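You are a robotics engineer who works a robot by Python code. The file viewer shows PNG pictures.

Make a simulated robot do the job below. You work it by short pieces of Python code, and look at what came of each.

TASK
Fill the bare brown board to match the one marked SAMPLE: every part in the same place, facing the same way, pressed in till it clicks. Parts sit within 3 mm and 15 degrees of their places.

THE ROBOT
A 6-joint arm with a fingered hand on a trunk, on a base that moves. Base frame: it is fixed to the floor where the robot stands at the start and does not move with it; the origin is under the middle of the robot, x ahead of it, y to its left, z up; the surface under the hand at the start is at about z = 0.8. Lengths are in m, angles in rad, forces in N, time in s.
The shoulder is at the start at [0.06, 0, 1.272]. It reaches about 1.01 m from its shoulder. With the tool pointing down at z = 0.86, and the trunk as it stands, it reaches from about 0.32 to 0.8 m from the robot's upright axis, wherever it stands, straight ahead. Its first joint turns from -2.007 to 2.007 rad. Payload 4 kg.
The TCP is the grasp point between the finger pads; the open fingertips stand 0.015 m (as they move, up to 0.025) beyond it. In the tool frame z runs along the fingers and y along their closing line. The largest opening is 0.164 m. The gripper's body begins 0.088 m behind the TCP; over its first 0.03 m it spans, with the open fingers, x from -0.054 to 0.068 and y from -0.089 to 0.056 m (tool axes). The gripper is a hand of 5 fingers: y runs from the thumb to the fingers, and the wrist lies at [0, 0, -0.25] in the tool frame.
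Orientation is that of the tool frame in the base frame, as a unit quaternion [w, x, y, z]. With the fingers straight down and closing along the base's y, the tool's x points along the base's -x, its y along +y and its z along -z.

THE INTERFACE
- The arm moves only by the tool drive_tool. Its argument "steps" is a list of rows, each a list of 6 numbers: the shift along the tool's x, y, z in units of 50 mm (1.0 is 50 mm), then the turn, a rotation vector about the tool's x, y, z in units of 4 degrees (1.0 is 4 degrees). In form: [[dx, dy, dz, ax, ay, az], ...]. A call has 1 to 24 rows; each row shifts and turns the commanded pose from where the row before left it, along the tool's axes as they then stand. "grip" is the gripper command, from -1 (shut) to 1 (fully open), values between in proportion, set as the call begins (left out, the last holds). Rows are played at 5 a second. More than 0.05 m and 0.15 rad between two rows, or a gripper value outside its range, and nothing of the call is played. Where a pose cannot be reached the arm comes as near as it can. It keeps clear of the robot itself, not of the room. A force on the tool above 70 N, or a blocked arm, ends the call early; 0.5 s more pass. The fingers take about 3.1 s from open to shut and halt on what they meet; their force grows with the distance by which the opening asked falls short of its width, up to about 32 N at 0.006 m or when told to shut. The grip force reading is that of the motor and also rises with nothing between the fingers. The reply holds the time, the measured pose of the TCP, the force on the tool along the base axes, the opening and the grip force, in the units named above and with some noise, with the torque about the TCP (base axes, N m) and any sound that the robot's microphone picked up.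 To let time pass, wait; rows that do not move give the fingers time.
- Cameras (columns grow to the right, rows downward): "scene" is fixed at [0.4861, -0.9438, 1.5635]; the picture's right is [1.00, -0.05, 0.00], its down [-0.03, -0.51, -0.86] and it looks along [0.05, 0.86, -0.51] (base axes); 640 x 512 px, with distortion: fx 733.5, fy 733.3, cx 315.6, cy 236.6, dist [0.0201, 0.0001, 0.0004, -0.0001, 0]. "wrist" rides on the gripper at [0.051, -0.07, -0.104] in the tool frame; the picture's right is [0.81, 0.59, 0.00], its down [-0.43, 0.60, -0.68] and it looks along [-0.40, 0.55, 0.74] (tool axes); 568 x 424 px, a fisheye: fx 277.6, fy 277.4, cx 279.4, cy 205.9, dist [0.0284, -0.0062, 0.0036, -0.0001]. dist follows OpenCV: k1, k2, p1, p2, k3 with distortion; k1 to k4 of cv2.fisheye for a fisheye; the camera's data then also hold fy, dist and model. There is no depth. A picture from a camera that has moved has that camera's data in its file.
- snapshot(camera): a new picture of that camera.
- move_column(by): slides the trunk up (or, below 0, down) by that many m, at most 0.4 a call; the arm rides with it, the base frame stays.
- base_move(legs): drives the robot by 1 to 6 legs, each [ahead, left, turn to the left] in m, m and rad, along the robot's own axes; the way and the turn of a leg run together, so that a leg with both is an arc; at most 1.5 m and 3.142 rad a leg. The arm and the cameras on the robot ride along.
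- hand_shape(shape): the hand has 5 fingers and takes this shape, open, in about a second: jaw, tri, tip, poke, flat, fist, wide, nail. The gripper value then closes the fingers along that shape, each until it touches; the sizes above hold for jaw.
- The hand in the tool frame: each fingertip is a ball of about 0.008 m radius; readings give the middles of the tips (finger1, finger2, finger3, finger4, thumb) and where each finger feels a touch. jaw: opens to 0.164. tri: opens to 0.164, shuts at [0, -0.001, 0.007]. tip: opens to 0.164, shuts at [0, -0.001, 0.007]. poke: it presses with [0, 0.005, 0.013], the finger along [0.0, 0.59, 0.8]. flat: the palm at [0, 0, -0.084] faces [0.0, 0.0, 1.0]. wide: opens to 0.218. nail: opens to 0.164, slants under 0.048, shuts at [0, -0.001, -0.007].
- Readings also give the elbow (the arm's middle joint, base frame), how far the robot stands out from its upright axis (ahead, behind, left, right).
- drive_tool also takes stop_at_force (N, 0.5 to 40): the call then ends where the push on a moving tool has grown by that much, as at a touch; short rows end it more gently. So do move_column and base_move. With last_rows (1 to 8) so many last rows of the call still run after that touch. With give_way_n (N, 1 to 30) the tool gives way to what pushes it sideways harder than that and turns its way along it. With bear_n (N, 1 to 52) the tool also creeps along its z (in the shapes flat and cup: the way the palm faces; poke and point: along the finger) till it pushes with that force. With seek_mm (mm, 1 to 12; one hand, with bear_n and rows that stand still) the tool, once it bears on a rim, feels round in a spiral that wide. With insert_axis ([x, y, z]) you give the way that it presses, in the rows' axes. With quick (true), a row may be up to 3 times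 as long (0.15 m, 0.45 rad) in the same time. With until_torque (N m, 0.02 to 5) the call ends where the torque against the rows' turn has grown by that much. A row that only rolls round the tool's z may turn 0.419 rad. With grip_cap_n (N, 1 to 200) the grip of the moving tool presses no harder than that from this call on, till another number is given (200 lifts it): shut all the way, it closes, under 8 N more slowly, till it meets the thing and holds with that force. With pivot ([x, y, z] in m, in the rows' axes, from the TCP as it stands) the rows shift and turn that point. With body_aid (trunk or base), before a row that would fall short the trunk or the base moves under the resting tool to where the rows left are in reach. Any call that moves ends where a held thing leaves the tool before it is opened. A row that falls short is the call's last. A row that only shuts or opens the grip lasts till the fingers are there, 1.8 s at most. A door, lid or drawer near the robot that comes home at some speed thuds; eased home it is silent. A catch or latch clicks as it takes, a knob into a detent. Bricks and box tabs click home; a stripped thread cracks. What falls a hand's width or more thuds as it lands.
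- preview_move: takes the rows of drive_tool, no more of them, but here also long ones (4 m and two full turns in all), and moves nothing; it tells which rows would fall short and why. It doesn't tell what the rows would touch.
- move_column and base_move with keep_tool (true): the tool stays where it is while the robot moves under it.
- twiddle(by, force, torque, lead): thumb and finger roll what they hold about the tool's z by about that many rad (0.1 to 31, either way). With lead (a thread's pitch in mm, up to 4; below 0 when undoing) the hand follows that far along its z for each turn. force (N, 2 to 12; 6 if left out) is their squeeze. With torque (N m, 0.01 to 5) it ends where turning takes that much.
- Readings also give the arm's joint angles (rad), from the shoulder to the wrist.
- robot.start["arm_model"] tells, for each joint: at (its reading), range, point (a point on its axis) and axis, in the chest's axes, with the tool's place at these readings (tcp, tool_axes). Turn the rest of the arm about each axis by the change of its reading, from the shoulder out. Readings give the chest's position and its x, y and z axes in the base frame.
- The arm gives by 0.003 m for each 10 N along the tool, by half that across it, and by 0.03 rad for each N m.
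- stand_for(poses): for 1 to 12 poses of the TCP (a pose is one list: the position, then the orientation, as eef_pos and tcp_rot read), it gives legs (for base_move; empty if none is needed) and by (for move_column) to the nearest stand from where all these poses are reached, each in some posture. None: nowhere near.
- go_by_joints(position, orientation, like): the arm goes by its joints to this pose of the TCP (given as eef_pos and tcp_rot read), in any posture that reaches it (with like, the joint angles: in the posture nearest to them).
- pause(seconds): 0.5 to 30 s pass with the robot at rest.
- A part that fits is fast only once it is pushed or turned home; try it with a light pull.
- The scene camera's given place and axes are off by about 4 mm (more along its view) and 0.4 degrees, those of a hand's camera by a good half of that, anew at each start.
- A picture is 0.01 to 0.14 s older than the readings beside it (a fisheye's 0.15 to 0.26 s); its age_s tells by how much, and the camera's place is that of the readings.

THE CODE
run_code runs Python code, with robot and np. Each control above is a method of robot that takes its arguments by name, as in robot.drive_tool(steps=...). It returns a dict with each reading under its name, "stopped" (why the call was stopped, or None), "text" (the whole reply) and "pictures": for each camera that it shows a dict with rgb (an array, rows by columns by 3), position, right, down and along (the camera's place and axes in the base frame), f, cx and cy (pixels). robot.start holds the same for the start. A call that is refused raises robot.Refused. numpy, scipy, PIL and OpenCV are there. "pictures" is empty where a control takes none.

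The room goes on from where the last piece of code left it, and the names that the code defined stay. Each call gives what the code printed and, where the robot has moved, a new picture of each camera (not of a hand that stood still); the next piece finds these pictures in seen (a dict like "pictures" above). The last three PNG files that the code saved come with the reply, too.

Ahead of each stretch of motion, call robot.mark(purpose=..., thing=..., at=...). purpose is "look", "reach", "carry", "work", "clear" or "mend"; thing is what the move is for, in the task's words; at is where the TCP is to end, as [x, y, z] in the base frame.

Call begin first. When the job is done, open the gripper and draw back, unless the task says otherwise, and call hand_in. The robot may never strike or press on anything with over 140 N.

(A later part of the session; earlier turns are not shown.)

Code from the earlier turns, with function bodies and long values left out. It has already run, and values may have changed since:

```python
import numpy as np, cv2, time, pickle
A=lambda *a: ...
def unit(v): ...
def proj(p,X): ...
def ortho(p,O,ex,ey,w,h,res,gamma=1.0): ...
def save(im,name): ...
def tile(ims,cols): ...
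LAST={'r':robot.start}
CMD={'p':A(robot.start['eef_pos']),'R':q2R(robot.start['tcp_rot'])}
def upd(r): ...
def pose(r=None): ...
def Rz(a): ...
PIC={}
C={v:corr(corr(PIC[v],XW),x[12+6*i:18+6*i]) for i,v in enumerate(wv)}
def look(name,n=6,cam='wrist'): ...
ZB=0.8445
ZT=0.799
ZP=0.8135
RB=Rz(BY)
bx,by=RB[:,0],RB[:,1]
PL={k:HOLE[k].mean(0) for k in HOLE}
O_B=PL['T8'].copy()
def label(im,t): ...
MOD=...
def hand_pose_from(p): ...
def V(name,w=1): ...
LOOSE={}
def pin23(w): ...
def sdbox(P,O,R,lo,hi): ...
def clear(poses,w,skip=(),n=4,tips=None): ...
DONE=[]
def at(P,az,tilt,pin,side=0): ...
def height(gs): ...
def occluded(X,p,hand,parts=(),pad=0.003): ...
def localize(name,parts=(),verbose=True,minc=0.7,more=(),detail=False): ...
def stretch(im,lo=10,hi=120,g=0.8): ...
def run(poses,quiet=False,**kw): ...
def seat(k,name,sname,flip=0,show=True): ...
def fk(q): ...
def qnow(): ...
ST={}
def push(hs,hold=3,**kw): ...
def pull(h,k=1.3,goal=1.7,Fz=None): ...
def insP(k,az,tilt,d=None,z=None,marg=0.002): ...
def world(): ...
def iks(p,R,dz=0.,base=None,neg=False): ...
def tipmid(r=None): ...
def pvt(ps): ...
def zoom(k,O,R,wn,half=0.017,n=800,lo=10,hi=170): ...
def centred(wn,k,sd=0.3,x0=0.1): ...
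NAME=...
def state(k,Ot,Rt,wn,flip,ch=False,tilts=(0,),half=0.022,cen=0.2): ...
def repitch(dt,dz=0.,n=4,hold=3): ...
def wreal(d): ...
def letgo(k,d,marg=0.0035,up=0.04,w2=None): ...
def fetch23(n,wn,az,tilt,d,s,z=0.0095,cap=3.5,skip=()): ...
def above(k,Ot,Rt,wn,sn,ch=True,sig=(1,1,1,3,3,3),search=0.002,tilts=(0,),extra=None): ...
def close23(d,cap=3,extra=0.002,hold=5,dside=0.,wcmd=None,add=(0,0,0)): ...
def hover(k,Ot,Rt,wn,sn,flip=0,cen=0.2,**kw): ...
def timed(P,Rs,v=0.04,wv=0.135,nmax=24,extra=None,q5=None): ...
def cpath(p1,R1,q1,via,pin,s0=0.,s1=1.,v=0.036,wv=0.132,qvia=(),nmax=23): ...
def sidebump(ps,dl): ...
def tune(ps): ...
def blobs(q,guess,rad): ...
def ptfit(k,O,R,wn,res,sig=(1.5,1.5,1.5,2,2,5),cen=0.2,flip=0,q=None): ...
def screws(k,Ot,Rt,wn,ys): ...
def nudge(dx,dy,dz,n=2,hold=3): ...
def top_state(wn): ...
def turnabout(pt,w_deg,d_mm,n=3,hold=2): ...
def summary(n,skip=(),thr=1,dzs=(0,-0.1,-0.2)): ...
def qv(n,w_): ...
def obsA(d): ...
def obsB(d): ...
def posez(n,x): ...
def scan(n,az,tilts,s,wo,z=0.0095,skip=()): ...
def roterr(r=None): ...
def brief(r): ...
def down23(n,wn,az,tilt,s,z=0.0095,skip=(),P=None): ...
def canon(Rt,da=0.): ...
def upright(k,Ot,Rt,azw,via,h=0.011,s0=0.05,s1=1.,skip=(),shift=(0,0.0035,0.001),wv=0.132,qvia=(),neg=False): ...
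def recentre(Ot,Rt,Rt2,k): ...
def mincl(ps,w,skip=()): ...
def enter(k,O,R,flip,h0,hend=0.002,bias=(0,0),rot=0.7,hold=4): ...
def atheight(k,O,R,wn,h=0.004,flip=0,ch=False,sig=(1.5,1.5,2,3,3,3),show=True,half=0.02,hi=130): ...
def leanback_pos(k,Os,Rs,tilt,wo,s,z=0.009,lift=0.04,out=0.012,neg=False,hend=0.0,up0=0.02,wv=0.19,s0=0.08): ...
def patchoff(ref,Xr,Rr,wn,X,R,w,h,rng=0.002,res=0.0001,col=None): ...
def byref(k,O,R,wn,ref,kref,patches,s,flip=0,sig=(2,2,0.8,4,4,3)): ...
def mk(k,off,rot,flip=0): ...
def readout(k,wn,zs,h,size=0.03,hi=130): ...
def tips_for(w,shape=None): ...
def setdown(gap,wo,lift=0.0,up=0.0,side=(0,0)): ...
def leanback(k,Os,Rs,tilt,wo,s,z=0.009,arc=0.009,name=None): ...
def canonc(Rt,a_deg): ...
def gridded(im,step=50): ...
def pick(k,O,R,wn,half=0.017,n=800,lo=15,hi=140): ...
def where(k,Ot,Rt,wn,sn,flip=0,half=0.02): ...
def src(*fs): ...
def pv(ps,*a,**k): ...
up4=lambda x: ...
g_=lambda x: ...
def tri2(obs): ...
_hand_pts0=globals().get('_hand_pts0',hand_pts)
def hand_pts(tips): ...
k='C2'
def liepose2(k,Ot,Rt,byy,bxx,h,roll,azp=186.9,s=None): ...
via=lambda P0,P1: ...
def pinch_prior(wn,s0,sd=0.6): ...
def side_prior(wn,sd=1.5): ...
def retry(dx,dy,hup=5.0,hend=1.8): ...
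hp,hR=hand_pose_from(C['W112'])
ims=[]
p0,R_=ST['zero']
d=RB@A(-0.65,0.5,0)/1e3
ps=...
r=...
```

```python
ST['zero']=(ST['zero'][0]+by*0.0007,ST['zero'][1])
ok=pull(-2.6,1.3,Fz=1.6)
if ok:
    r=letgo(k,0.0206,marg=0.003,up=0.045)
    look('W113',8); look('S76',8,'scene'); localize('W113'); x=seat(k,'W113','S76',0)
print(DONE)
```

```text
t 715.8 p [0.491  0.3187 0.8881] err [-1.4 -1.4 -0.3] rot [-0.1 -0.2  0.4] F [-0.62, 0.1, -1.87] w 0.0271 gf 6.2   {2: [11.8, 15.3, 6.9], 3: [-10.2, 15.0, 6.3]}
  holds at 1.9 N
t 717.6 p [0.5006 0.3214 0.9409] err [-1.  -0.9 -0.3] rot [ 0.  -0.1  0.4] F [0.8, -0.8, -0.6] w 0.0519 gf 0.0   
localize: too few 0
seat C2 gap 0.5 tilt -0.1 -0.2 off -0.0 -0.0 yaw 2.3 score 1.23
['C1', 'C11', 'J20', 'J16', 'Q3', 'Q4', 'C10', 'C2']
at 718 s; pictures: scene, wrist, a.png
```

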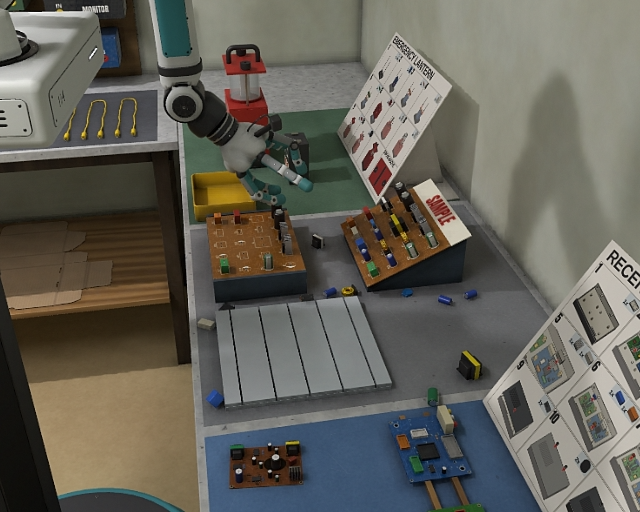

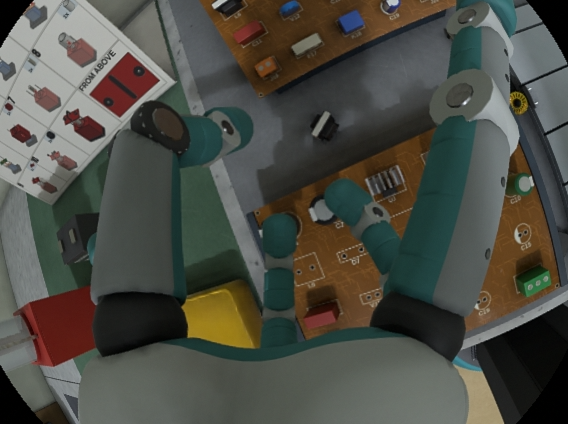

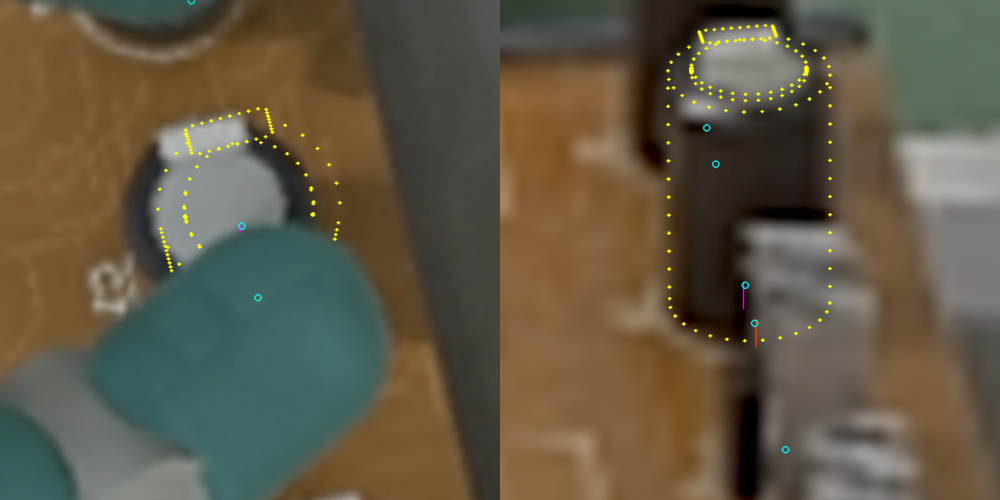

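```python
def bestviews(P,n=4,names=None):
    out=[]
    for nme,c in C.items():
        if not nme.startswith('W') or nme.endswith('c') or (names and nme not in names): continue
        d=A(P)-c['position']
        if d@c['along']<=0.02: continue
        u=proj(c,A(P)[None])[0]
        if not(15<u[0]<553 and 10<u[1]<414): continue
        seg=c['position']+np.linspace(0.05,0.93,30)[:,None]*d; W=world()
        if min(W[kk](seg).min() for kk in ('board','sample','stand') if kk in W)<0.001: continue
        try:
            if occluded.__code__.co_argcount and V(nme)[1] is not None and V(nme)[1][int(u[1]),int(u[0])]: continue
        except Exception as e: pass
        out.append((round(float(np.linalg.norm(d)),3),nme))
    return sorted(out)[:n]
print(list(world().keys()))
cD=LOOSE['D7']['O']+LOOSE['D7']['R'][:,2]*0.009+A(0,0,0.003); bv=bestviews(cD,8); print(bv)
ims=[label(stretch(ortho(C[n_],A(cD[0],cD[1],ZT+0.005),-by,-bx,0.16,0.16,0.16/480),10,200,0.8),n_) for _,n_ in bv]
save(tile(ims,4),'a.png')
for kk in ('J16','J20','C11'): print(kk,[tuple(round(float(v),1) if not isinstance(v,str) else v for v in g) for g in MOD[kk]['g']])
for n_,o in LOOSE.items(): print(n_,np.round(RB.T@(o['O']+o['R'][:,2]*height(MOD[o['k']]['g'])/2e3-O_B)*1e3))
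print('plate corner',np.round(RB.T@(A(0.6182,0.1169,ZP)-O_B)*1e3), PIC['W113'].keys())
for kk,az,tl in (('D7',187,35),('D7',187,45),('V12',187,35),('V12',187,42),('L9',187,38),('L14',187,38),('C13',7,32),('C15',7,32),('C19',7,32),('C5',7,33),('F17',187,42),('K18',187,20),('L6',187,20),('T8',187,10)): print(kk,az,tl,insP(kk,az,tl))
```

```text
['table', 'plate', 'board', 'sample', 'stand', 'wall', 'poster2', 'poster1', 'bin', 'battery', 'lantern', 'pcb', 'sC1', 'sC2', 'sQ3', 'sQ4', 'sC5', 'sL6', 'sD7', 'sT8', 'sL9', 'sC10', 'sC11', 'sV12', 'sC13', 'sL14', 'sC15', 'sJ16', 'sF17', 'sK18', 'sC19', 'sJ20', 'grn2', 'blu1', 'blu2', 'T8', 'L6', 'V12', 'K18', 'F17', 'D7', 'tor1', 'tor2', 'blu3', 'bC1', 'bC11', 'bJ20', 'bJ16', 'bQ3', 'bQ4', 'bC10', 'bC2']
[(0.217, 'W43'), (0.218, 'W42'), (0.225, 'W46'), (0.226, 'W47'), (0.228, 'W94'), (0.229, 'W45'), (0.229, 'W92'), (0.229, 'W93')]
J16 [('b', -6.2, 6.2, -8.4, 8.4, 0.0, 15.5)]
J20 [('b', -6.2, 6.2, -12.2, 12.2, 0.0, 15.5)]
C11 [('b', -5.2, 5.2, -12.8, 12.8, 0.0, 18.3)]
grn2 [ 200. -429.  -38.]
blu1 [ 298. -195.  -40.]
blu2 [ 349. -187.  -40.]
T8 [ 275. -381.  -28.]
L6 [112.  31. -32.]
V12 [ 242. -157.  -43.]
K18 [-117. -378.  -32.]
F17 [-120. -185.  -40.]
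D7 [ -82. -147.  -43.]
tor1 [  59. -151.  -34.]
tor2 [ 139. -137.  -39.]
blu3 [ 104. -135.  -39.]
plate corner [ 147. -164.  -31.] dict_keys(['position', 'right', 'down', 'along', 'f', 'cx', 'cy', 'fy', 'dist', 'model', 'age_s', 'rgb', 'tcp', 'R', 'cmd', 'tips'])
D7 187 35 {'L6': 0, 'T8': -1}
D7 187 45 {'L6': 0, 'T8': 0, 'C11': -3, 'C13': -3}
V12 187 35 {'C11': 1, 'K18': 1}
V12 187 42 {'C11': 1, 'K18': -2}
L9 187 38 {'T8': 1, 'C15': 0}
L14 187 38 {}
C13 7 32 {'T8': 0}
C15 7 32 {}
C19 7 32 {}
C5 7 33 {}
F17 187 42 {'J16': 0, 'board': 0.4}
K18 187 20 {}
L6 187 20 {'D7': 0}
T8 187 10 {}
at 718 s; pictures: a.png
```

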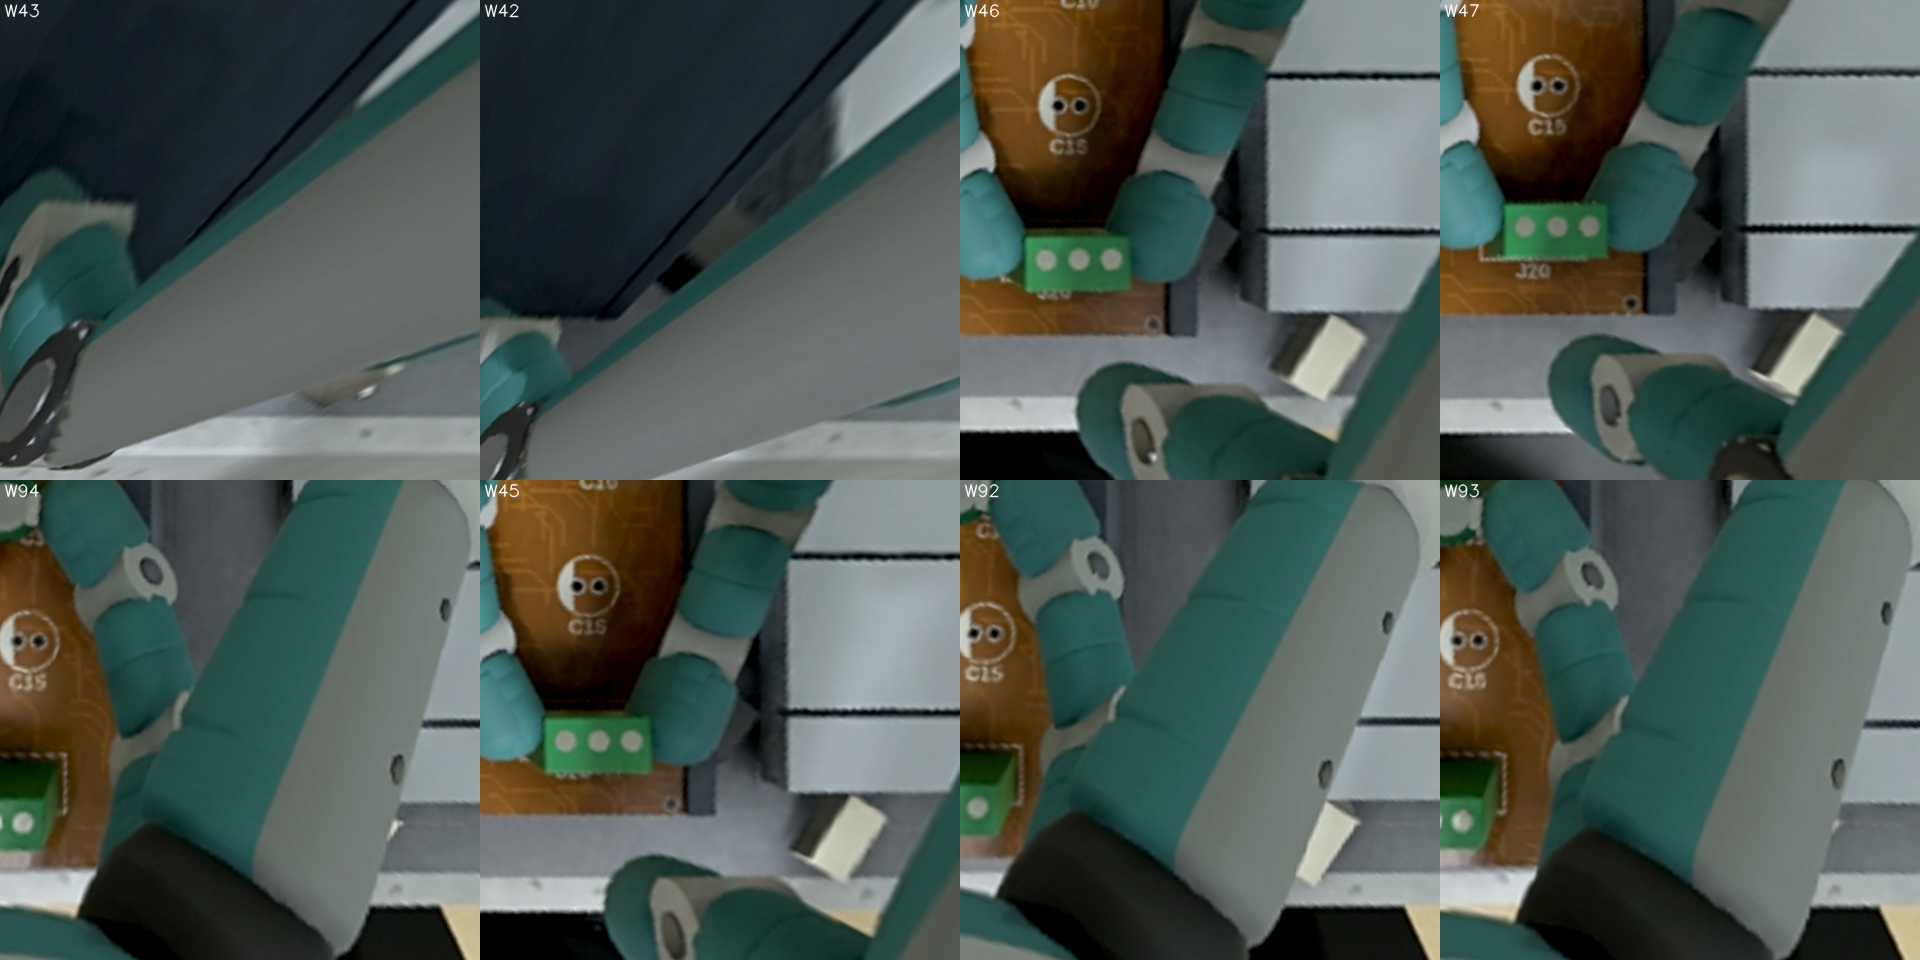

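```python
names=[n for n in C if n.startswith('W') and not n.endswith('c')]
def floorviews(P):
    out=[]
    for n in names:
        c=C[n]; d=A(P)-c['position']
        if d@c['along']<=0: continue
        u=proj(c,A(P)[None])[0]
        if 20<u[0]<548 and 10<u[1]<330 and c['position'][0]<0.36+0.12*(0.2-c['position'][1]): out.append(n)
    return out
fv=floorviews((0.1,-0.45,0)); print(fv)
sel=[n for n in ('W102','W99','W103','W105') ]+fv[:2]
ims=[]
for n in sel:
    im=stretch(ortho(C[n],A(0.1,-0.1,0),A(0,-1,0),A(-1,0,0),1.5,1.5,1.5/620),10,200,0.8)
    for (x,y),col in (((0.07,-0.053),(255,255,0)),((0.02,-0.18),(255,0,255))): cv2.circle(im,(int(310-(y+0.1)*620/1.5),int(310-(x-0.1)*620/1.5)),int(0.308*620/1.5),col,1)
    ims.append(label(im,n))
save(tile(ims,3),'a.png')
ims=[]
for n in ('W103','W105'):
    im=stretch(ortho(C[n],O_B+RB@A(-0.147,-0.06,-0.06),-by,A(0,0,-1),0.3,0.16,0.3/1500),5,170,0.7)
    for z in range(0,-80,-10): cv2.line(im,(0,int(400-(ZT+z/1e3-ZB+0.06)/0.0002)),(40,int(400-(ZT+z/1e3-ZB+0.06)/0.0002)),(255,255,0),1)
    ims.append(im)
save(tile(ims,1),'b.png')
W=world(); xs=np.arange(-0.16,-0.12,0.0005); print('model table edge',xs[np.argmax(W['table'](O_B+np.outer(xs,bx)+A(0,0,-0.05))<=0)],'depth',[round(float(W['table']((O_B+bx*-0.13+A(0,0,ZT-ZB-z))[None])[0]),3) for z in (0.02,0.04,0.06,0.1)])
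```

```text
['W40', 'W41', 'W51', 'W52', 'W88', 'W89']
model table edge -0.1515 depth [-0.02, 0.0, 0.02, 0.06]
at 718 s; pictures: a.png, b.png
```

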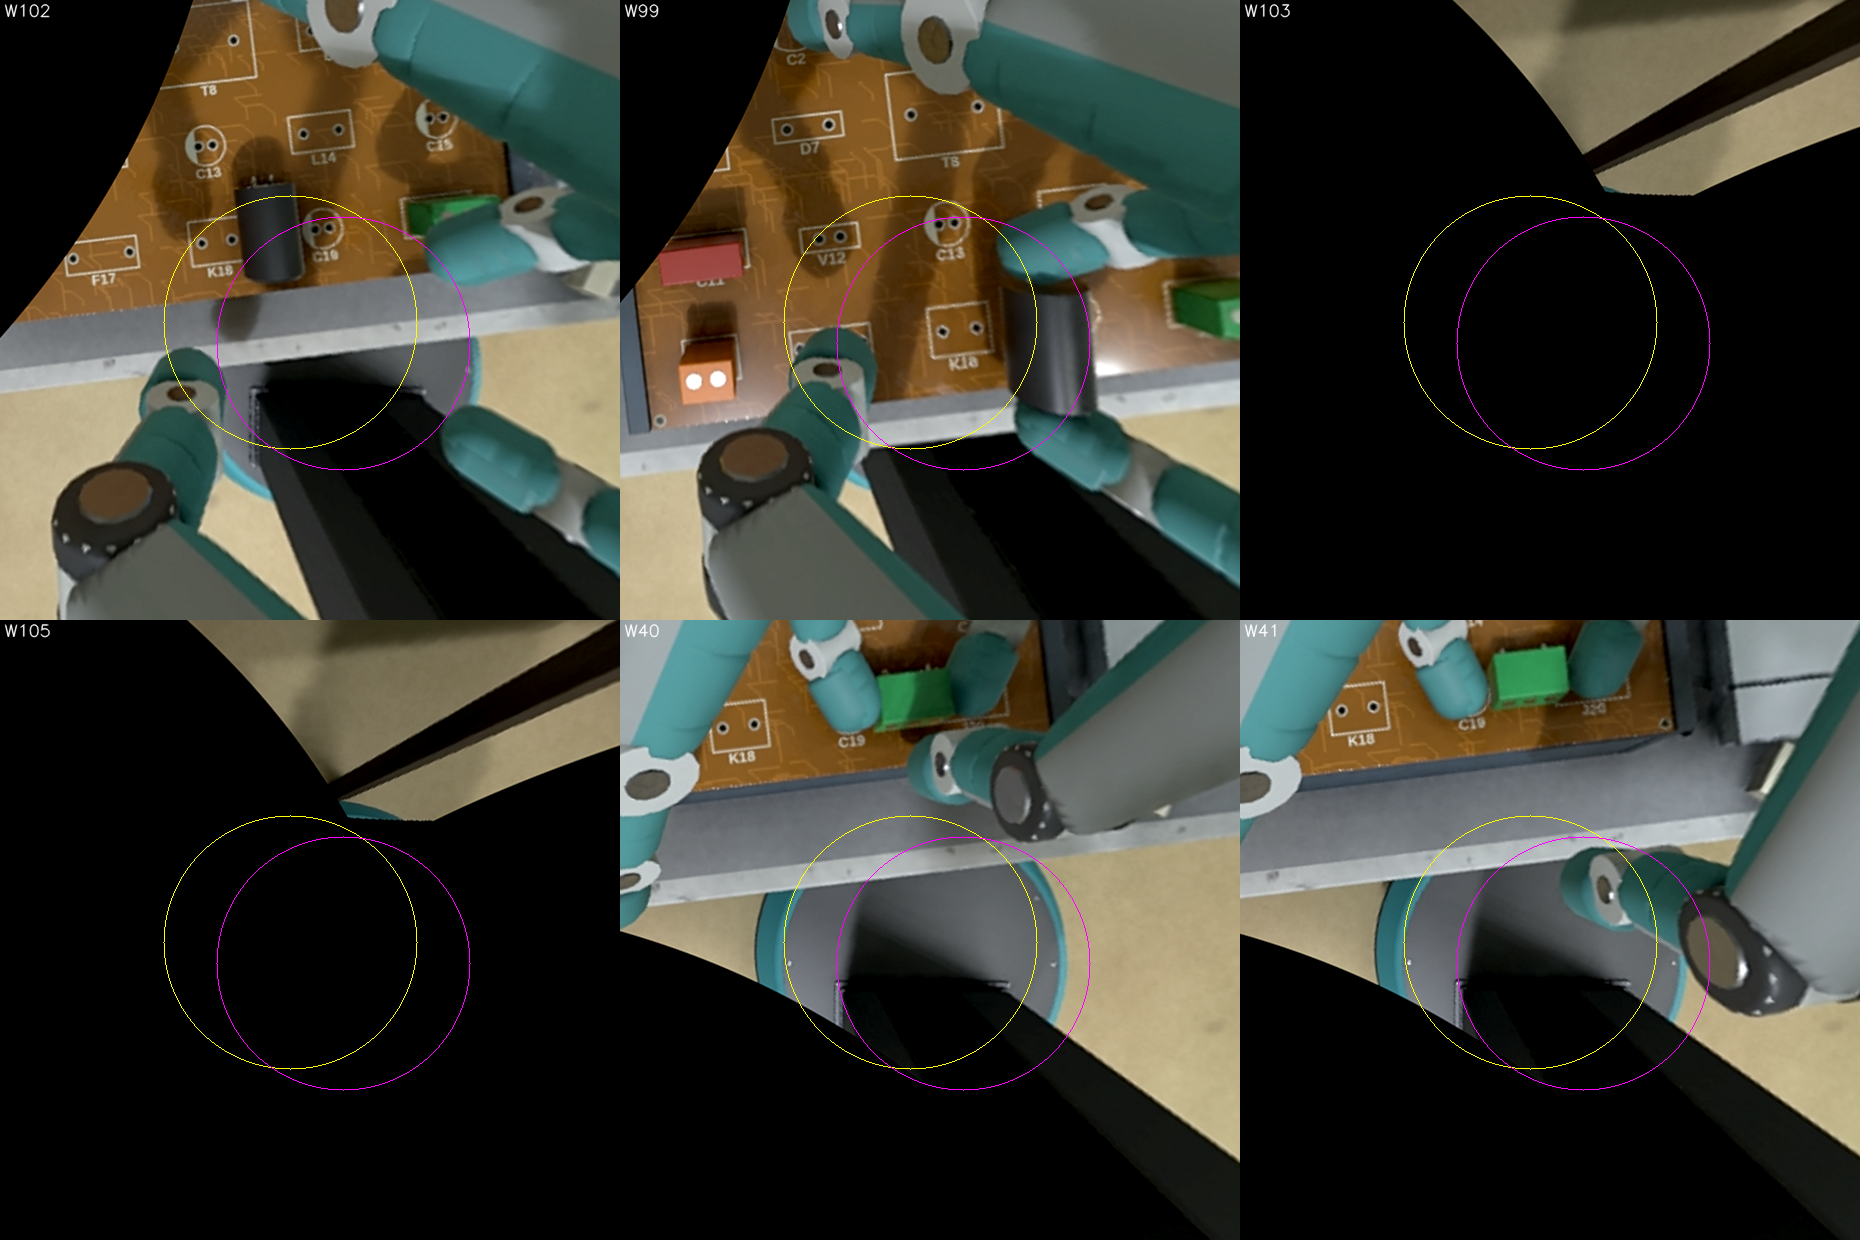

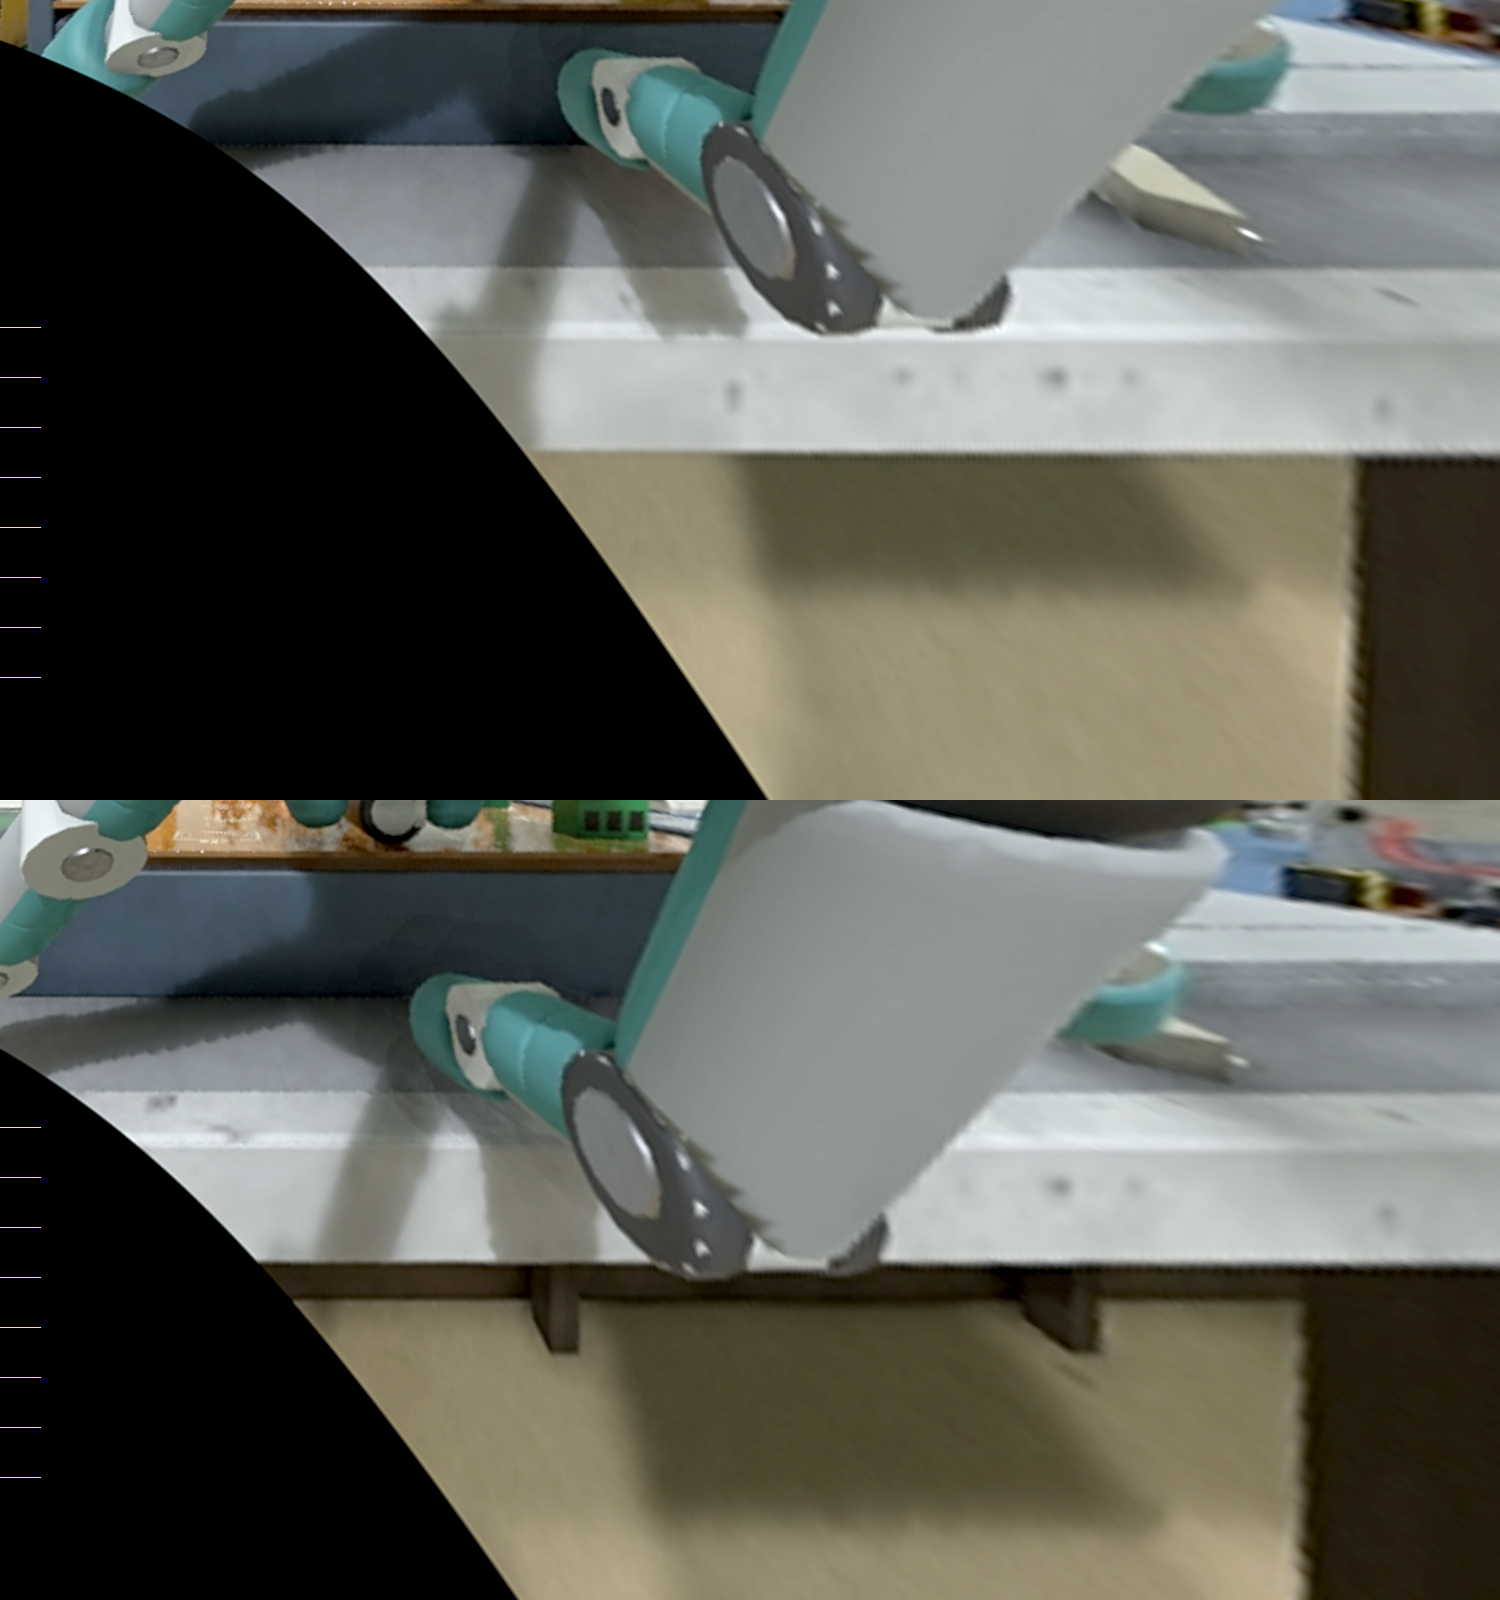

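```python
_world1=globals().get('_world1',world)
def world():
    W=_world1(); W['table']=lambda P:sdbox(P,O_B,RB,(-0.149,-1.5,ZT-ZB-0.028),(0.52,1.5,ZT-ZB)); return W
def bp(x,y,z=0.): 
    P=O_B+RB@A(x,y,0)/1e3; P[2]=ZT+z/1e3; return P
def bc(P): return np.round(np.r_[(RB.T@(A(P)-O_B))[:2],A(P)[2]-ZT]*1e3,1)
k='D7'; wo=wreal(0.0215+0.006); pin=pin23(wo)
for tl in (-50,-55,-60):
    for bxx in (-128,-134):
        pb,Rb=at(bp(bxx,-137,9.5),6.9,tl,pin); w2=wreal(0.0215)-0.008; pc,_=at(bp(bxx,-137,9.5),6.9,tl,pin23(w2))
        def hc(p,R,w,names=('th','f1','f4','bo','ca')):
            Pt,rr,nm=hand_pts(tips_for(w)); i=[j for j in range(len(rr)) if nm[j][:2] in names]; W=world(); X=p+Pt[i]@R.T
            return sorted((round(float((f(X)-rr[i]).min()*1e3),1),kk,nm[i[int((f(X)-rr[i]).argmin())]]) for kk,f in W.items())[0]
        print(tl,bxx,hc(pb,Rb,wo),hc(pc,Rb,w2))
pb,Rb=at(bp(-134,-137,9.5),6.9,-55,pin); TH=tips_for(0.15)[4]
pS,RS=at(bp(-60,-152,30),187,-40,TH)
b0=A(LAST['r']['robot x, y, heading'][:2])
def sub(ps,n): return [ps[i] for i in np.unique(np.round(np.linspace(0,len(ps)-1,n+1)[1:]).astype(int))]
c0=(CMD['p'].copy(),CMD['R'].copy())
for B_ in ((0.03,-0.16),(0.0,-0.16),(0.02,-0.19),(-0.03,-0.13),(-0.02,-0.18)):
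    d=np.r_[b0-A(B_),0]; qS,mS=iks(pS+d,RS); qb,mb=iks(pb+d,Rb)
    qs=[qnow()+(qS-qnow())*s_ for s_ in np.linspace(0,1,9)[1:]]+[qS+(qb-qS)*s_ for s_ in np.linspace(0,1,13)[1:]]
    print(B_,np.round(qS,2),np.round(qb,2),round(mb,2),pvt([fk(q_)[:2] for q_ in qs]))
```

```text
-50 -128 (13.9, 'table', 'th.0') (0.7, 'table', 'th.0')
-50 -134 (19.3, 'table', 'th.0') (6.7, 'table', 'th.0')
-55 -128 (12.3, 'table', 'th.0') (-2.5, 'table', 'th.0')
-55 -134 (17.1, 'table', 'th.0') (3.5, 'table', 'th.0')
-60 -128 (11.7, 'table', 'th.0') (-4.8, 'table', 'th.0')
-60 -134 (15.4, 'table', 'th.0') (0.5, 'table', 'th.0')
(0.03, -0.16) [-0.58  1.34  0.    1.51  0.35  0.97 -2.99] [-1.47  1.7   0.    1.79 -2.    1.07 -2.75] 0.25 every row is in reach
(0.0, -0.16) [-0.54  1.37  0.    1.41  0.31  1.04 -2.98] [-1.35  1.7   0.    1.78 -2.1   1.1  -2.78] 0.22 every row is in reach
(0.02, -0.19) [-0.61  1.37  0.    1.41  0.36  1.03 -2.95] [-1.45  1.68  0.    1.73 -1.98  1.05 -2.83] 0.17 every row is in reach
(-0.03, -0.13) [-0.47  1.39  0.    1.36  0.25  1.07 -3.  ] [-1.19  1.71  0.    1.81 -2.25  1.17 -2.78] 0.23 every row is in reach
(-0.02, -0.18) [-0.56  1.41  0.    1.3   0.31  1.1  -2.94] [-1.3   1.69  0.    1.73 -2.12  1.09 -2.85] 0.15 every row is in reach
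at 718 s; pictures: scene, wrist
```

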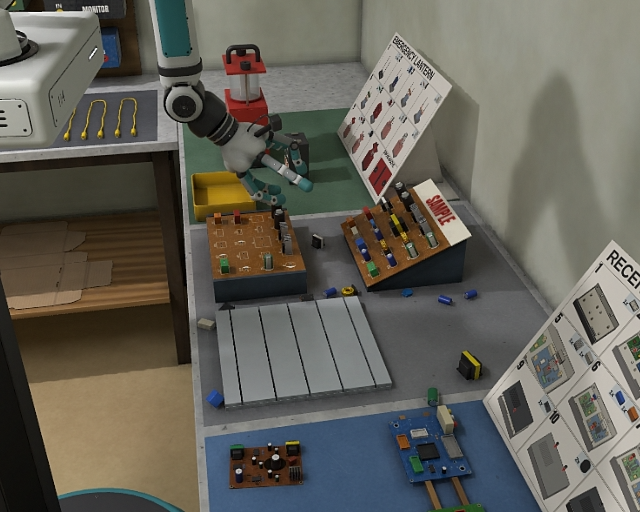

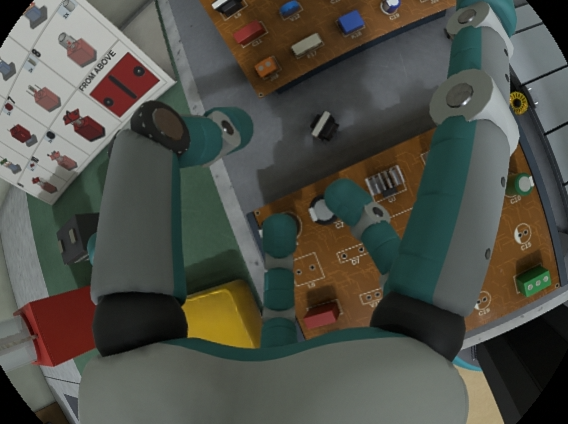

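```python
WS=0.15; TH=tips_for(WS)[4]; B_=A(0.03,-0.16); d=np.r_[b0-B_,0]
for az in (187,197,207,217):
    for tl in (-36,-44):
        ps=[at(bp(x_,y_,10),az,tl,TH) for x_,y_ in ((-58,-153),(-85,-153),(-115,-145))]
        qq=[iks(p_+d,R_) for p_,R_ in ps]
        print(az,tl,np.round(qq[1][0],2),round(min(m for _,m in qq),2),clear(ps,WS,skip=['table','D7','plate'],n=3))
print(clear([(CMD['p']-d*s_,CMD['R']) for s_ in np.linspace(0,1,8)],0.052,n=3))
```

```text
187 -36 [-0.61  1.34  0.    1.61  0.4   0.8  -3.02] -0.04 [(-2.0, 'board', 'f4.0', 0), (6.5, 'bJ20', 'f4.1', 0), (21.8, 'F17', 'th.0', 2)]
187 -44 [-0.58  1.41  0.    1.47  0.37  1.02 -3.  ] -0.02 [(1.4, 'board', 'f4.0', 0), (8.4, 'bJ20', 'f4.1', 0), (21.8, 'F17', 'th.0', 2)]
197 -36 [-0.64  1.34  0.    1.59  0.28  0.83 -3.05] -0.06 [(-0.5, 'board', 'f4.0', 0), (6.3, 'bJ20', 'f4.1', 0), (21.8, 'F17', 'th.0', 2)]
197 -44 [-0.62  1.42  0.    1.44  0.26  1.05 -3.04] -0.04 [(1.4, 'board', 'f4.0', 0), (6.0, 'bJ20', 'f4.1', 0), (21.8, 'F17', 'th.0', 2)]
207 -36 [-0.67  1.35  0.    1.58  0.16  0.84 -3.09] -0.08 [(6.9, 'board', 'th.1', 2), (16.3, 'bJ20', 'f4.1', 0), (21.8, 'F17', 'th.0', 2)]
207 -44 [-0.66  1.42  0.    1.42  0.15  1.07 -3.08] -0.08 [(3.9, 'board', 'th.1', 2), (10.7, 'bJ20', 'f4.1', 0), (21.8, 'F17', 'th.0', 2)]
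217 -36 [-0.7   1.35  0.    1.57  0.05  0.85 -3.13] -0.13 [(3.6, 'board', 'th.1', 2), (21.8, 'F17', 'th.0', 2), (23.4, 'bJ20', 'th.2', 2)]
217 -44 [-0.7   1.42  0.    1.41  0.04  1.08 -3.13] -0.13 [(-0.6, 'board', 'th.1', 2), (19.3, 'bJ20', 'th.2', 2), (21.8, 'F17', 'th.0', 2)]
[(29.3, 'bC2', 'f3.0', 1), (31.4, 'bC1', 'f3.0', 0), (35.7, 'bQ3', 'f2.0', 1)]
at 718 s; pictures: none, as the robot has not moved
```

```python
WS=0.16; TH=tips_for(WS)[4]; res_l=[]
for az in range(90,300,15):
    for tl in (-30,-38,-46):
        for sd in (-20,-10,0,10,20):
            ps=[at(bp(x_,y_,10),az,tl,TH,sd) for x_,y_ in ((-58,-153),(-85,-153),(-115,-145))]
            cl=clear(ps,WS,skip=['table','D7','F17'],n=3); cl=[c for c in cl if not(c[1]=='plate' and c[2]=='th.0')]
            if cl[0][0]<4: continue
            qq=[iks(p_+d,R_) for p_,R_ in ps]; m=min(m for _,m in qq)
            if m>0.08: res_l.append((az,tl,sd,np.round(qq[1][0],2).tolist(),round(m,2),cl[0]))
for x in res_l: print(x)
```

```text
(90, -30, -10, [-0.69, 1.27, 0.0, 2.01, 2.69, 0.68, 2.73], np.float64(0.09), (16.5, 'board', 'f4.0', 2))
(90, -38, -10, [-0.6, 1.31, 0.0, 2.04, 2.57, 0.85, 2.75], np.float64(0.21), (20.3, 'board', 'th.0', 2))
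(90, -46, -10, [-0.5, 1.35, 0.0, 2.04, 2.44, 1.0, 2.76], np.float64(0.2), (20.3, 'board', 'th.0', 2))
(105, -38, -20, [-0.6, 1.34, 0.0, 2.06, 2.58, 0.95, 2.52], np.float64(0.2), (20.3, 'board', 'th.0', 2))
(105, -38, -10, [-0.53, 1.3, 0.0, 2.0, 2.27, 0.78, 2.73], np.float64(0.21), (8.4, 'bC10', 'f4.0', 2))
(105, -46, -20, [-0.48, 1.39, 0.0, 2.05, 2.41, 1.06, 2.57], np.float64(0.29), (20.3, 'board', 'th.0', 2))
(105, -46, -10, [-0.43, 1.35, 0.0, 1.98, 2.12, 0.9, 2.76], np.float64(0.17), (15.9, 'bC10', 'f4.0', 2))
(120, -30, -20, [-0.62, 1.31, 0.0, 2.05, 2.47, 0.78, 2.38], np.float64(0.3), (5.0, 'bC10', 'f4.0', 1))
(120, -38, -20, [-0.51, 1.33, 0.0, 2.03, 2.27, 0.87, 2.48], np.float64(0.46), (10.1, 'bC10', 'f4.0', 1))
(120, -46, -20, [-0.4, 1.37, 0.0, 1.99, 2.07, 0.95, 2.57], np.float64(0.36), (17.3, 'bC10', 'f4.0', 1))
(135, -30, -20, [-0.55, 1.31, 0.0, 2.02, 2.17, 0.71, 2.35], np.float64(0.5), (7.0, 'bC10', 'f4.0', 0))
(135, -38, -20, [-0.45, 1.33, 0.0, 1.97, 1.93, 0.78, 2.51], np.float64(0.41), (7.9, 'bC10', 'f4.0', 1))
(135, -46, -20, [-0.36, 1.36, 0.0, 1.91, 1.72, 0.87, 2.65], np.float64(0.27), (6.8, 'bC10', 'f4.0', 1))
(150, -30, -20, [-0.5, 1.3, 0.0, 1.97, 1.83, 0.65, 2.39], np.float64(0.52), (16.2, 'bC10', 'f4.0', 0))
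(150, -30, -10, [-0.55, 1.27, 0.0, 1.9, 1.46, 0.55, 2.79], np.float64(0.1), (14.0, 'bJ20', 'f4.1', 2))
(150, -38, -20, [-0.42, 1.33, 0.0, 1.9, 1.57, 0.73, 2.6], np.float64(0.31), (11.1, 'bC10', 'f4.0', 0))
(150, -46, -20, [-0.35, 1.37, 0.0, 1.82, 1.37, 0.85, 2.77], np.float64(0.15), (8.7, 'bC10', 'f4.0', 0))
(165, -30, -20, [-0.47, 1.3, 0.0, 1.91, 1.47, 0.61, 2.48], np.float64(0.42), (19.9, 'bJ20', 'f4.0', 1))
(165, -38, -20, [-0.41, 1.33, 0.0, 1.82, 1.22, 0.73, 2.71], np.float64(0.21), (20.3, 'board', 'th.0', 2))
(180, -30, -20, [-0.46, 1.31, 0.0, 1.85, 1.11, 0.62, 2.59], np.float64(0.32), (20.3, 'board', 'th.0', 2))
(180, -38, -20, [-0.43, 1.34, 0.0, 1.74, 0.91, 0.78, 2.8], np.float64(0.14), (20.1, 'board', 'th.0', 2))
(195, -38, -20, [-0.45, 1.36, 0.0, 1.66, 0.65, 0.84, 2.84], np.float64(0.11), (19.5, 'board', 'th.0', 2))
(210, -30, 10, [-0.79, 1.31, 0.0, 1.67, -0.06, 0.71, -2.87], np.float64(0.12), (5.1, 'board', 'th.1', 2))
(210, -38, -20, [-0.5, 1.37, 0.0, 1.58, 0.43, 0.91, 2.84], np.float64(0.13), (17.2, 'board', 'th.1', 2))
(225, -30, -10, [-0.62, 1.31, 0.0, 1.68, 0.15, 0.7, 2.89], np.float64(0.11), (12.2, 'board', 'th.1', 2))
(225, -30, 20, [-0.92, 1.33, 0.0, 1.68, -0.42, 0.74, -2.7], np.float64(0.26), (4.0, 'board', 'th.1', 0))
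(225, -38, -20, [-0.55, 1.39, 0.0, 1.51, 0.24, 0.97, 2.81], np.float64(0.18), (14.3, 'board', 'th.1', 2))
(225, -46, -20, [-0.56, 1.46, 0.0, 1.35, 0.2, 1.18, 2.9], np.float64(0.09), (11.6, 'board', 'th.1', 2))
(240, -30, -10, [-0.66, 1.31, 0.0, 1.65, -0.04, 0.72, 2.83], np.float64(0.16), (9.1, 'board', 'th.1', 2))
(240, -30, 20, [-0.95, 1.32, 0.0, 1.75, -0.66, 0.68, -2.69], np.float64(0.26), (4.6, 'board', 'th.1', 0))
(240, -38, -10, [-0.69, 1.37, 0.0, 1.52, -0.06, 0.94, 2.89], np.float64(0.09), (4.7, 'board', 'th.1', 2))
(240, -46, -20, [-0.63, 1.48, 0.0, 1.3, 0.04, 1.22, 2.84], np.float64(0.13), (4.4, 'board', 'th.1', 2))
(255, -30, -10, [-0.69, 1.32, 0.0, 1.64, -0.21, 0.73, 2.77], np.float64(0.2), (6.6, 'board', 'th.1', 2))
(255, -30, 20, [-0.96, 1.31, 0.0, 1.82, -0.96, 0.63, -2.63], np.float64(0.31), (6.3, 'board', 'th.1', 0))
(270, -30, -10, [-0.73, 1.32, 0.0, 1.64, -0.39, 0.71, 2.71], np.float64(0.25), (5.2, 'board', 'th.1', 2))
(270, -30, 20, [-0.96, 1.3, 0.0, 1.89, -1.3, 0.6, -2.53], np.float64(0.4), (9.2, 'board', 'th.1', 0))
(285, -30, -10, [-0.77, 1.31, 0.0, 1.65, -0.57, 0.69, 2.67], np.float64(0.29), (5.4, 'board', 'th.1', 2))
(285, -30, 10, [-0.88, 1.28, 0.0, 1.88, -1.31, 0.54, -2.83], np.float64(0.08), (11.7, 'board', 'th.1', 0))
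(285, -30, 20, [-0.94, 1.3, 0.0, 1.95, -1.67, 0.62, -2.42], np.float64(0.5), (13.1, 'board', 'th.1', 0))
(285, -38, 20, [-1.02, 1.33, 0.0, 1.87, -1.41, 0.72, -2.65], np.float64(0.29), (6.8, 'board', 'th.1', 0))
at 718 s; pictures: none, as the robot has not moved
```

```python
CAMT=A(0.051,-0.07,-0.104)
def los(p,R,w,pts):
    Pt,rr,nm=_hand_pts0(tips_for(w)); X=p+Pt@R.T; c=p+R@CAMT; W=world(); out=[]
    for P in pts:
        seg=c+np.linspace(0.1,0.97,40)[:,None]*(P-c); dd=(np.linalg.norm(seg[:,None]-X[None],axis=2)-rr).min()
        dd=min(dd,min(W[kk](seg).min() for kk in ('board','stand','sample'))); ang=np.degrees(np.arccos(unit(R.T@(P-c))@A(-0.40,0.55,0.74)))
        out.append(dd*1e3 if ang<62 else -99)
    return np.round(out)
res_l=[]
for az in range(200,300,10):
    for tl in (-24,-30,-36):
        for sd in (8,14,20,26):
            ps=[at(bp(x_,y_,10),az,tl,TH,sd) for x_,y_ in ((-58,-153),(-85,-153),(-115,-145))]
            cl=clear(ps,WS,skip=['table','D7','F17'],n=3); cl=[c for c in cl if not(c[1]=='plate' and c[2]=='th.0')]
            cl+= [c for c in clear(ps,WS,n=60) if c[1]=='table' and c[2][:2]!='th']
            if min(cl)[0]<5: continue
            qq=[iks(p_+d,R_) for p_,R_ in ps]; m=min(m for _,m in qq)
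            if m>0.12 and qq[1][0][6]<0: print(az,tl,sd,np.round(qq[1][0],2)[[0,4,5,6]].tolist(),round(m,2),min(cl),los(*ps[1],WS,[bp(-100,-145,5),bp(-110,-135,5),bp(-110,-158,5)]))
```

```text
200 -24 8 [-0.77, 0.08, 0.55, -2.82] 0.18 (9.3, 'board', 'th.1', 2) [-3. -1.  5.]
200 -24 14 [-0.83, -0.05, 0.61, -2.66] 0.32 (6.7, 'board', 'th.1', 2) [-4. -2.  5.]
200 -30 8 [-0.75, 0.1, 0.71, -2.88] 0.12 (6.8, 'board', 'th.1', 2) [-4. -2.  5.]
210 -24 8 [-0.79, -0.06, 0.54, -2.86] 0.13 (9.2, 'board', 'th.1', 2) [-5. -5.  5.]
210 -24 14 [-0.85, -0.19, 0.59, -2.69] 0.28 (7.5, 'board', 'th.1', 2) [-5. -5.  5.]
210 -24 20 [-0.9, -0.29, 0.65, -2.56] 0.41 (6.6, 'board', 'th.1', 0) [-6. -5.  5.]
220 -24 14 [-0.86, -0.33, 0.56, -2.71] 0.26 (8.7, 'board', 'th.1', 2) [-7. -8.  4.]
220 -24 20 [-0.92, -0.44, 0.61, -2.56] 0.4 (6.7, 'board', 'th.1', 0) [-8. -7.  3.]
230 -24 14 [-0.87, -0.5, 0.53, -2.71] 0.24 (10.2, 'board', 'th.1', 0) [-9. -8.  1.]
230 -24 20 [-0.93, -0.62, 0.58, -2.55] 0.4 (7.3, 'board', 'th.1', 0) [-9. -7.  1.]
230 -30 14 [-0.87, -0.39, 0.69, -2.83] 0.13 (6.4, 'board', 'th.1', 2) [-9. -8.  1.]
240 -24 14 [-0.88, -0.68, 0.5, -2.69] 0.25 (10.7, 'board', 'th.1', 1) [-8. -5. -1.]
240 -24 20 [-0.94, -0.82, 0.55, -2.51] 0.43 (8.3, 'board', 'th.1', 0) [-8. -5. -1.]
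240 -24 26 [-1.0, -0.93, 0.6, -2.36] 0.58 (5.6, 'board', 'th.1', 0) [-8. -5. -2.]
250 -24 14 [-0.88, -0.88, 0.48, -2.65] 0.27 (11.4, 'board', 'th.1', 0) [-6. -2. -3.]
250 -24 20 [-0.94, -1.05, 0.52, -2.44] 0.48 (9.7, 'board', 'th.1', 0) [-6. -2. -4.]
250 -24 26 [-1.0, -1.17, 0.58, -2.28] 0.65 (7.7, 'board', 'th.1', 0) [-6. -2. -5.]
250 -30 20 [-0.96, -0.85, 0.64, -2.65] 0.29 (5.6, 'board', 'th.1', 0) [-6. -2. -5.]
260 -24 14 [-0.88, -1.11, 0.47, -2.6] 0.31 (12.5, 'board', 'th.1', 0) [-4.  1. -6.]
260 -24 20 [-0.93, -1.29, 0.52, -2.37] 0.55 (11.6, 'board', 'th.1', 0) [-4.  1. -7.]
260 -24 26 [-0.99, -1.43, 0.58, -2.19] 0.61 (10.4, 'board', 'th.1', 0) [-4.  1. -7.]
260 -30 14 [-0.91, -0.91, 0.59, -2.8] 0.14 (8.4, 'board', 'th.1', 1) [-4.  1. -6.]
260 -30 20 [-0.96, -1.07, 0.62, -2.6] 0.33 (7.2, 'board', 'th.1', 0) [-4.  1. -7.]
260 -30 26 [-1.02, -1.2, 0.66, -2.43] 0.51 (6.0, 'board', 'th.1', 0) [-4.  2. -8.]
270 -24 14 [-0.87, -1.35, 0.47, -2.54] 0.36 (13.8, 'board', 'th.1', 0) [-2.  3. -9.]
270 -24 20 [-0.92, -1.55, 0.53, -2.29] 0.58 (13.7, 'board', 'th.1', 0) [ -2.   3. -10.]
270 -24 26 [-0.97, -1.69, 0.61, -2.1] 0.57 (13.5, 'board', 'th.1', 0) [ -2.   3. -10.]
270 -30 14 [-0.91, -1.12, 0.57, -2.75] 0.18 (9.7, 'board', 'th.1', 1) [-2.  3. -9.]
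270 -30 20 [-0.96, -1.3, 0.6, -2.53] 0.4 (9.2, 'board', 'th.1', 0) [ -2.   3. -10.]
270 -30 26 [-1.01, -1.45, 0.66, -2.34] 0.59 (8.9, 'board', 'th.1', 0) [-2.  2. -9.]
280 -24 14 [-0.85, -1.59, 0.47, -2.48] 0.41 (15.4, 'board', 'th.1', 0) [-0.  3. -8.]
280 -24 20 [-0.89, -1.8, 0.55, -2.23] 0.55 (16.0, 'board', 'th.1', 0) [-0.  3. -8.]
280 -24 26 [-0.94, -1.94, 0.65, -2.05] 0.53 (16.8, 'board', 'th.1', 0) [ 0.  2. -8.]
280 -30 14 [-0.91, -1.35, 0.56, -2.69] 0.23 (11.4, 'board', 'th.1', 0) [-0.  3. -8.]
280 -30 20 [-0.95, -1.55, 0.61, -2.45] 0.47 (11.7, 'board', 'th.1', 0) [ 0.  2. -7.]
280 -30 26 [-0.99, -1.7, 0.68, -2.26] 0.58 (12.3, 'board', 'th.1', 0) [ 0.  2. -7.]
280 -36 20 [-1.0, -1.35, 0.69, -2.63] 0.3 (6.9, 'board', 'th.1', 0) [ 0.  0. -7.]
280 -36 26 [-1.04, -1.5, 0.74, -2.45] 0.49 (7.7, 'board', 'th.1', 0) [ 0.  2. -7.]
290 -24 8 [-0.81, -1.52, 0.44, -2.76] 0.12 (16.0, 'board', 'th.1', 0) [ 1.  3. -6.]
290 -24 14 [-0.83, -1.82, 0.49, -2.44] 0.46 (17.1, 'board', 'th.1', 0) [ 1.  2. -6.]
290 -24 20 [-0.86, -2.03, 0.59, -2.2] 0.52 (18.4, 'board', 'th.1', 0) [ 2.  2. -5.]
290 -30 14 [-0.9, -1.58, 0.57, -2.62] 0.29 (13.3, 'board', 'th.1', 0) [ 2.  2. -5.]
290 -30 20 [-0.93, -1.79, 0.64, -2.39] 0.53 (14.6, 'board', 'th.1', 0) [ 2.  2. -5.]
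290 -36 14 [-0.96, -1.4, 0.66, -2.77] 0.16 (8.6, 'board', 'th.1', 0) [ 2. -0. -5.]
290 -36 20 [-0.99, -1.59, 0.7, -2.56] 0.37 (9.9, 'board', 'th.1', 0) [ 2.  2. -5.]
290 -36 26 [-1.02, -1.75, 0.77, -2.38] 0.56 (11.4, 'board', 'th.2', 0) [ 2.  2. -4.]
at 718 s; pictures: none, as the robot has not moved
```

```python
def basego(dx,dy,keep=False):
    e0=pose()[0]-CMD['p']; h=LAST['r']['robot x, y, heading'][2]; l=Rz(-np.degrees(h))@A(dx,dy,0)
    r=upd(robot.base_move(legs=[[l[0],l[1],0.0]],keep_tool=True) if keep else robot.base_move(legs=[[l[0],l[1],0.0]])); print(r['stopped'],r['robot x, y, heading'])
    CMD['p']=pose()[0]-e0; CMD['R']=pose()[1]; brief(r); return r
ATT=(285,-24,17); pS,RS=at(bp(-52,-146,36),ATT[0],ATT[1],TH,ATT[2])
robot.mark(purpose='reach',thing=NAME[k],at=list(pS))
r=basego(*(B_-b0))
qS,m=iks(pS,RS); pin=tipmid(); P0=CMD['p']+CMD['R']@pin; print(np.round(qnow(),2),np.round(qS,2),m)
P0=CMD['p']+CMD['R']@TH; P1=pS+RS@TH
ps=cpath(pS,RS,qS,[(0.45,0.5*(P0+P1)+A(0,0,0.03)),(0.8,P1+A(0,0,0.04))],TH,s0=0.0,s1=0.8,wv=0.13)
print(len(ps),clear(ps,WS,n=4),clear(ps,0.09,n=2)); ok=pv(ps)
```

```text
None [0.0258, -0.1625, 0.003]
t 719.3 p [0.4596 0.2139 0.9413] err [-1.  -0.9 -0.3] rot [0. 0. 0.] F [-0.2, -0.5, -0.4] w 0.0519 gf 0.0   
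[-1.06  1.15  0.    1.92 -2.15  0.74 -0.16] [-0.81  1.21  0.    1.96 -1.72  0.51 -2.5 ] 0.5041999575369793
18 [(11.7, 'bJ20', 'f3.0', 3), (14.2, 'board', 'th.1', 17), (20.0, 'plate', 'th.0', 17), (26.9, 'D7', 'th.0', 17)] [(27.7, 'plate', 'th.0', 17), (30.5, 'bJ20', 'f4.0', 8)]
   every row is in reach
at 719 s; pictures: scene, wrist
```

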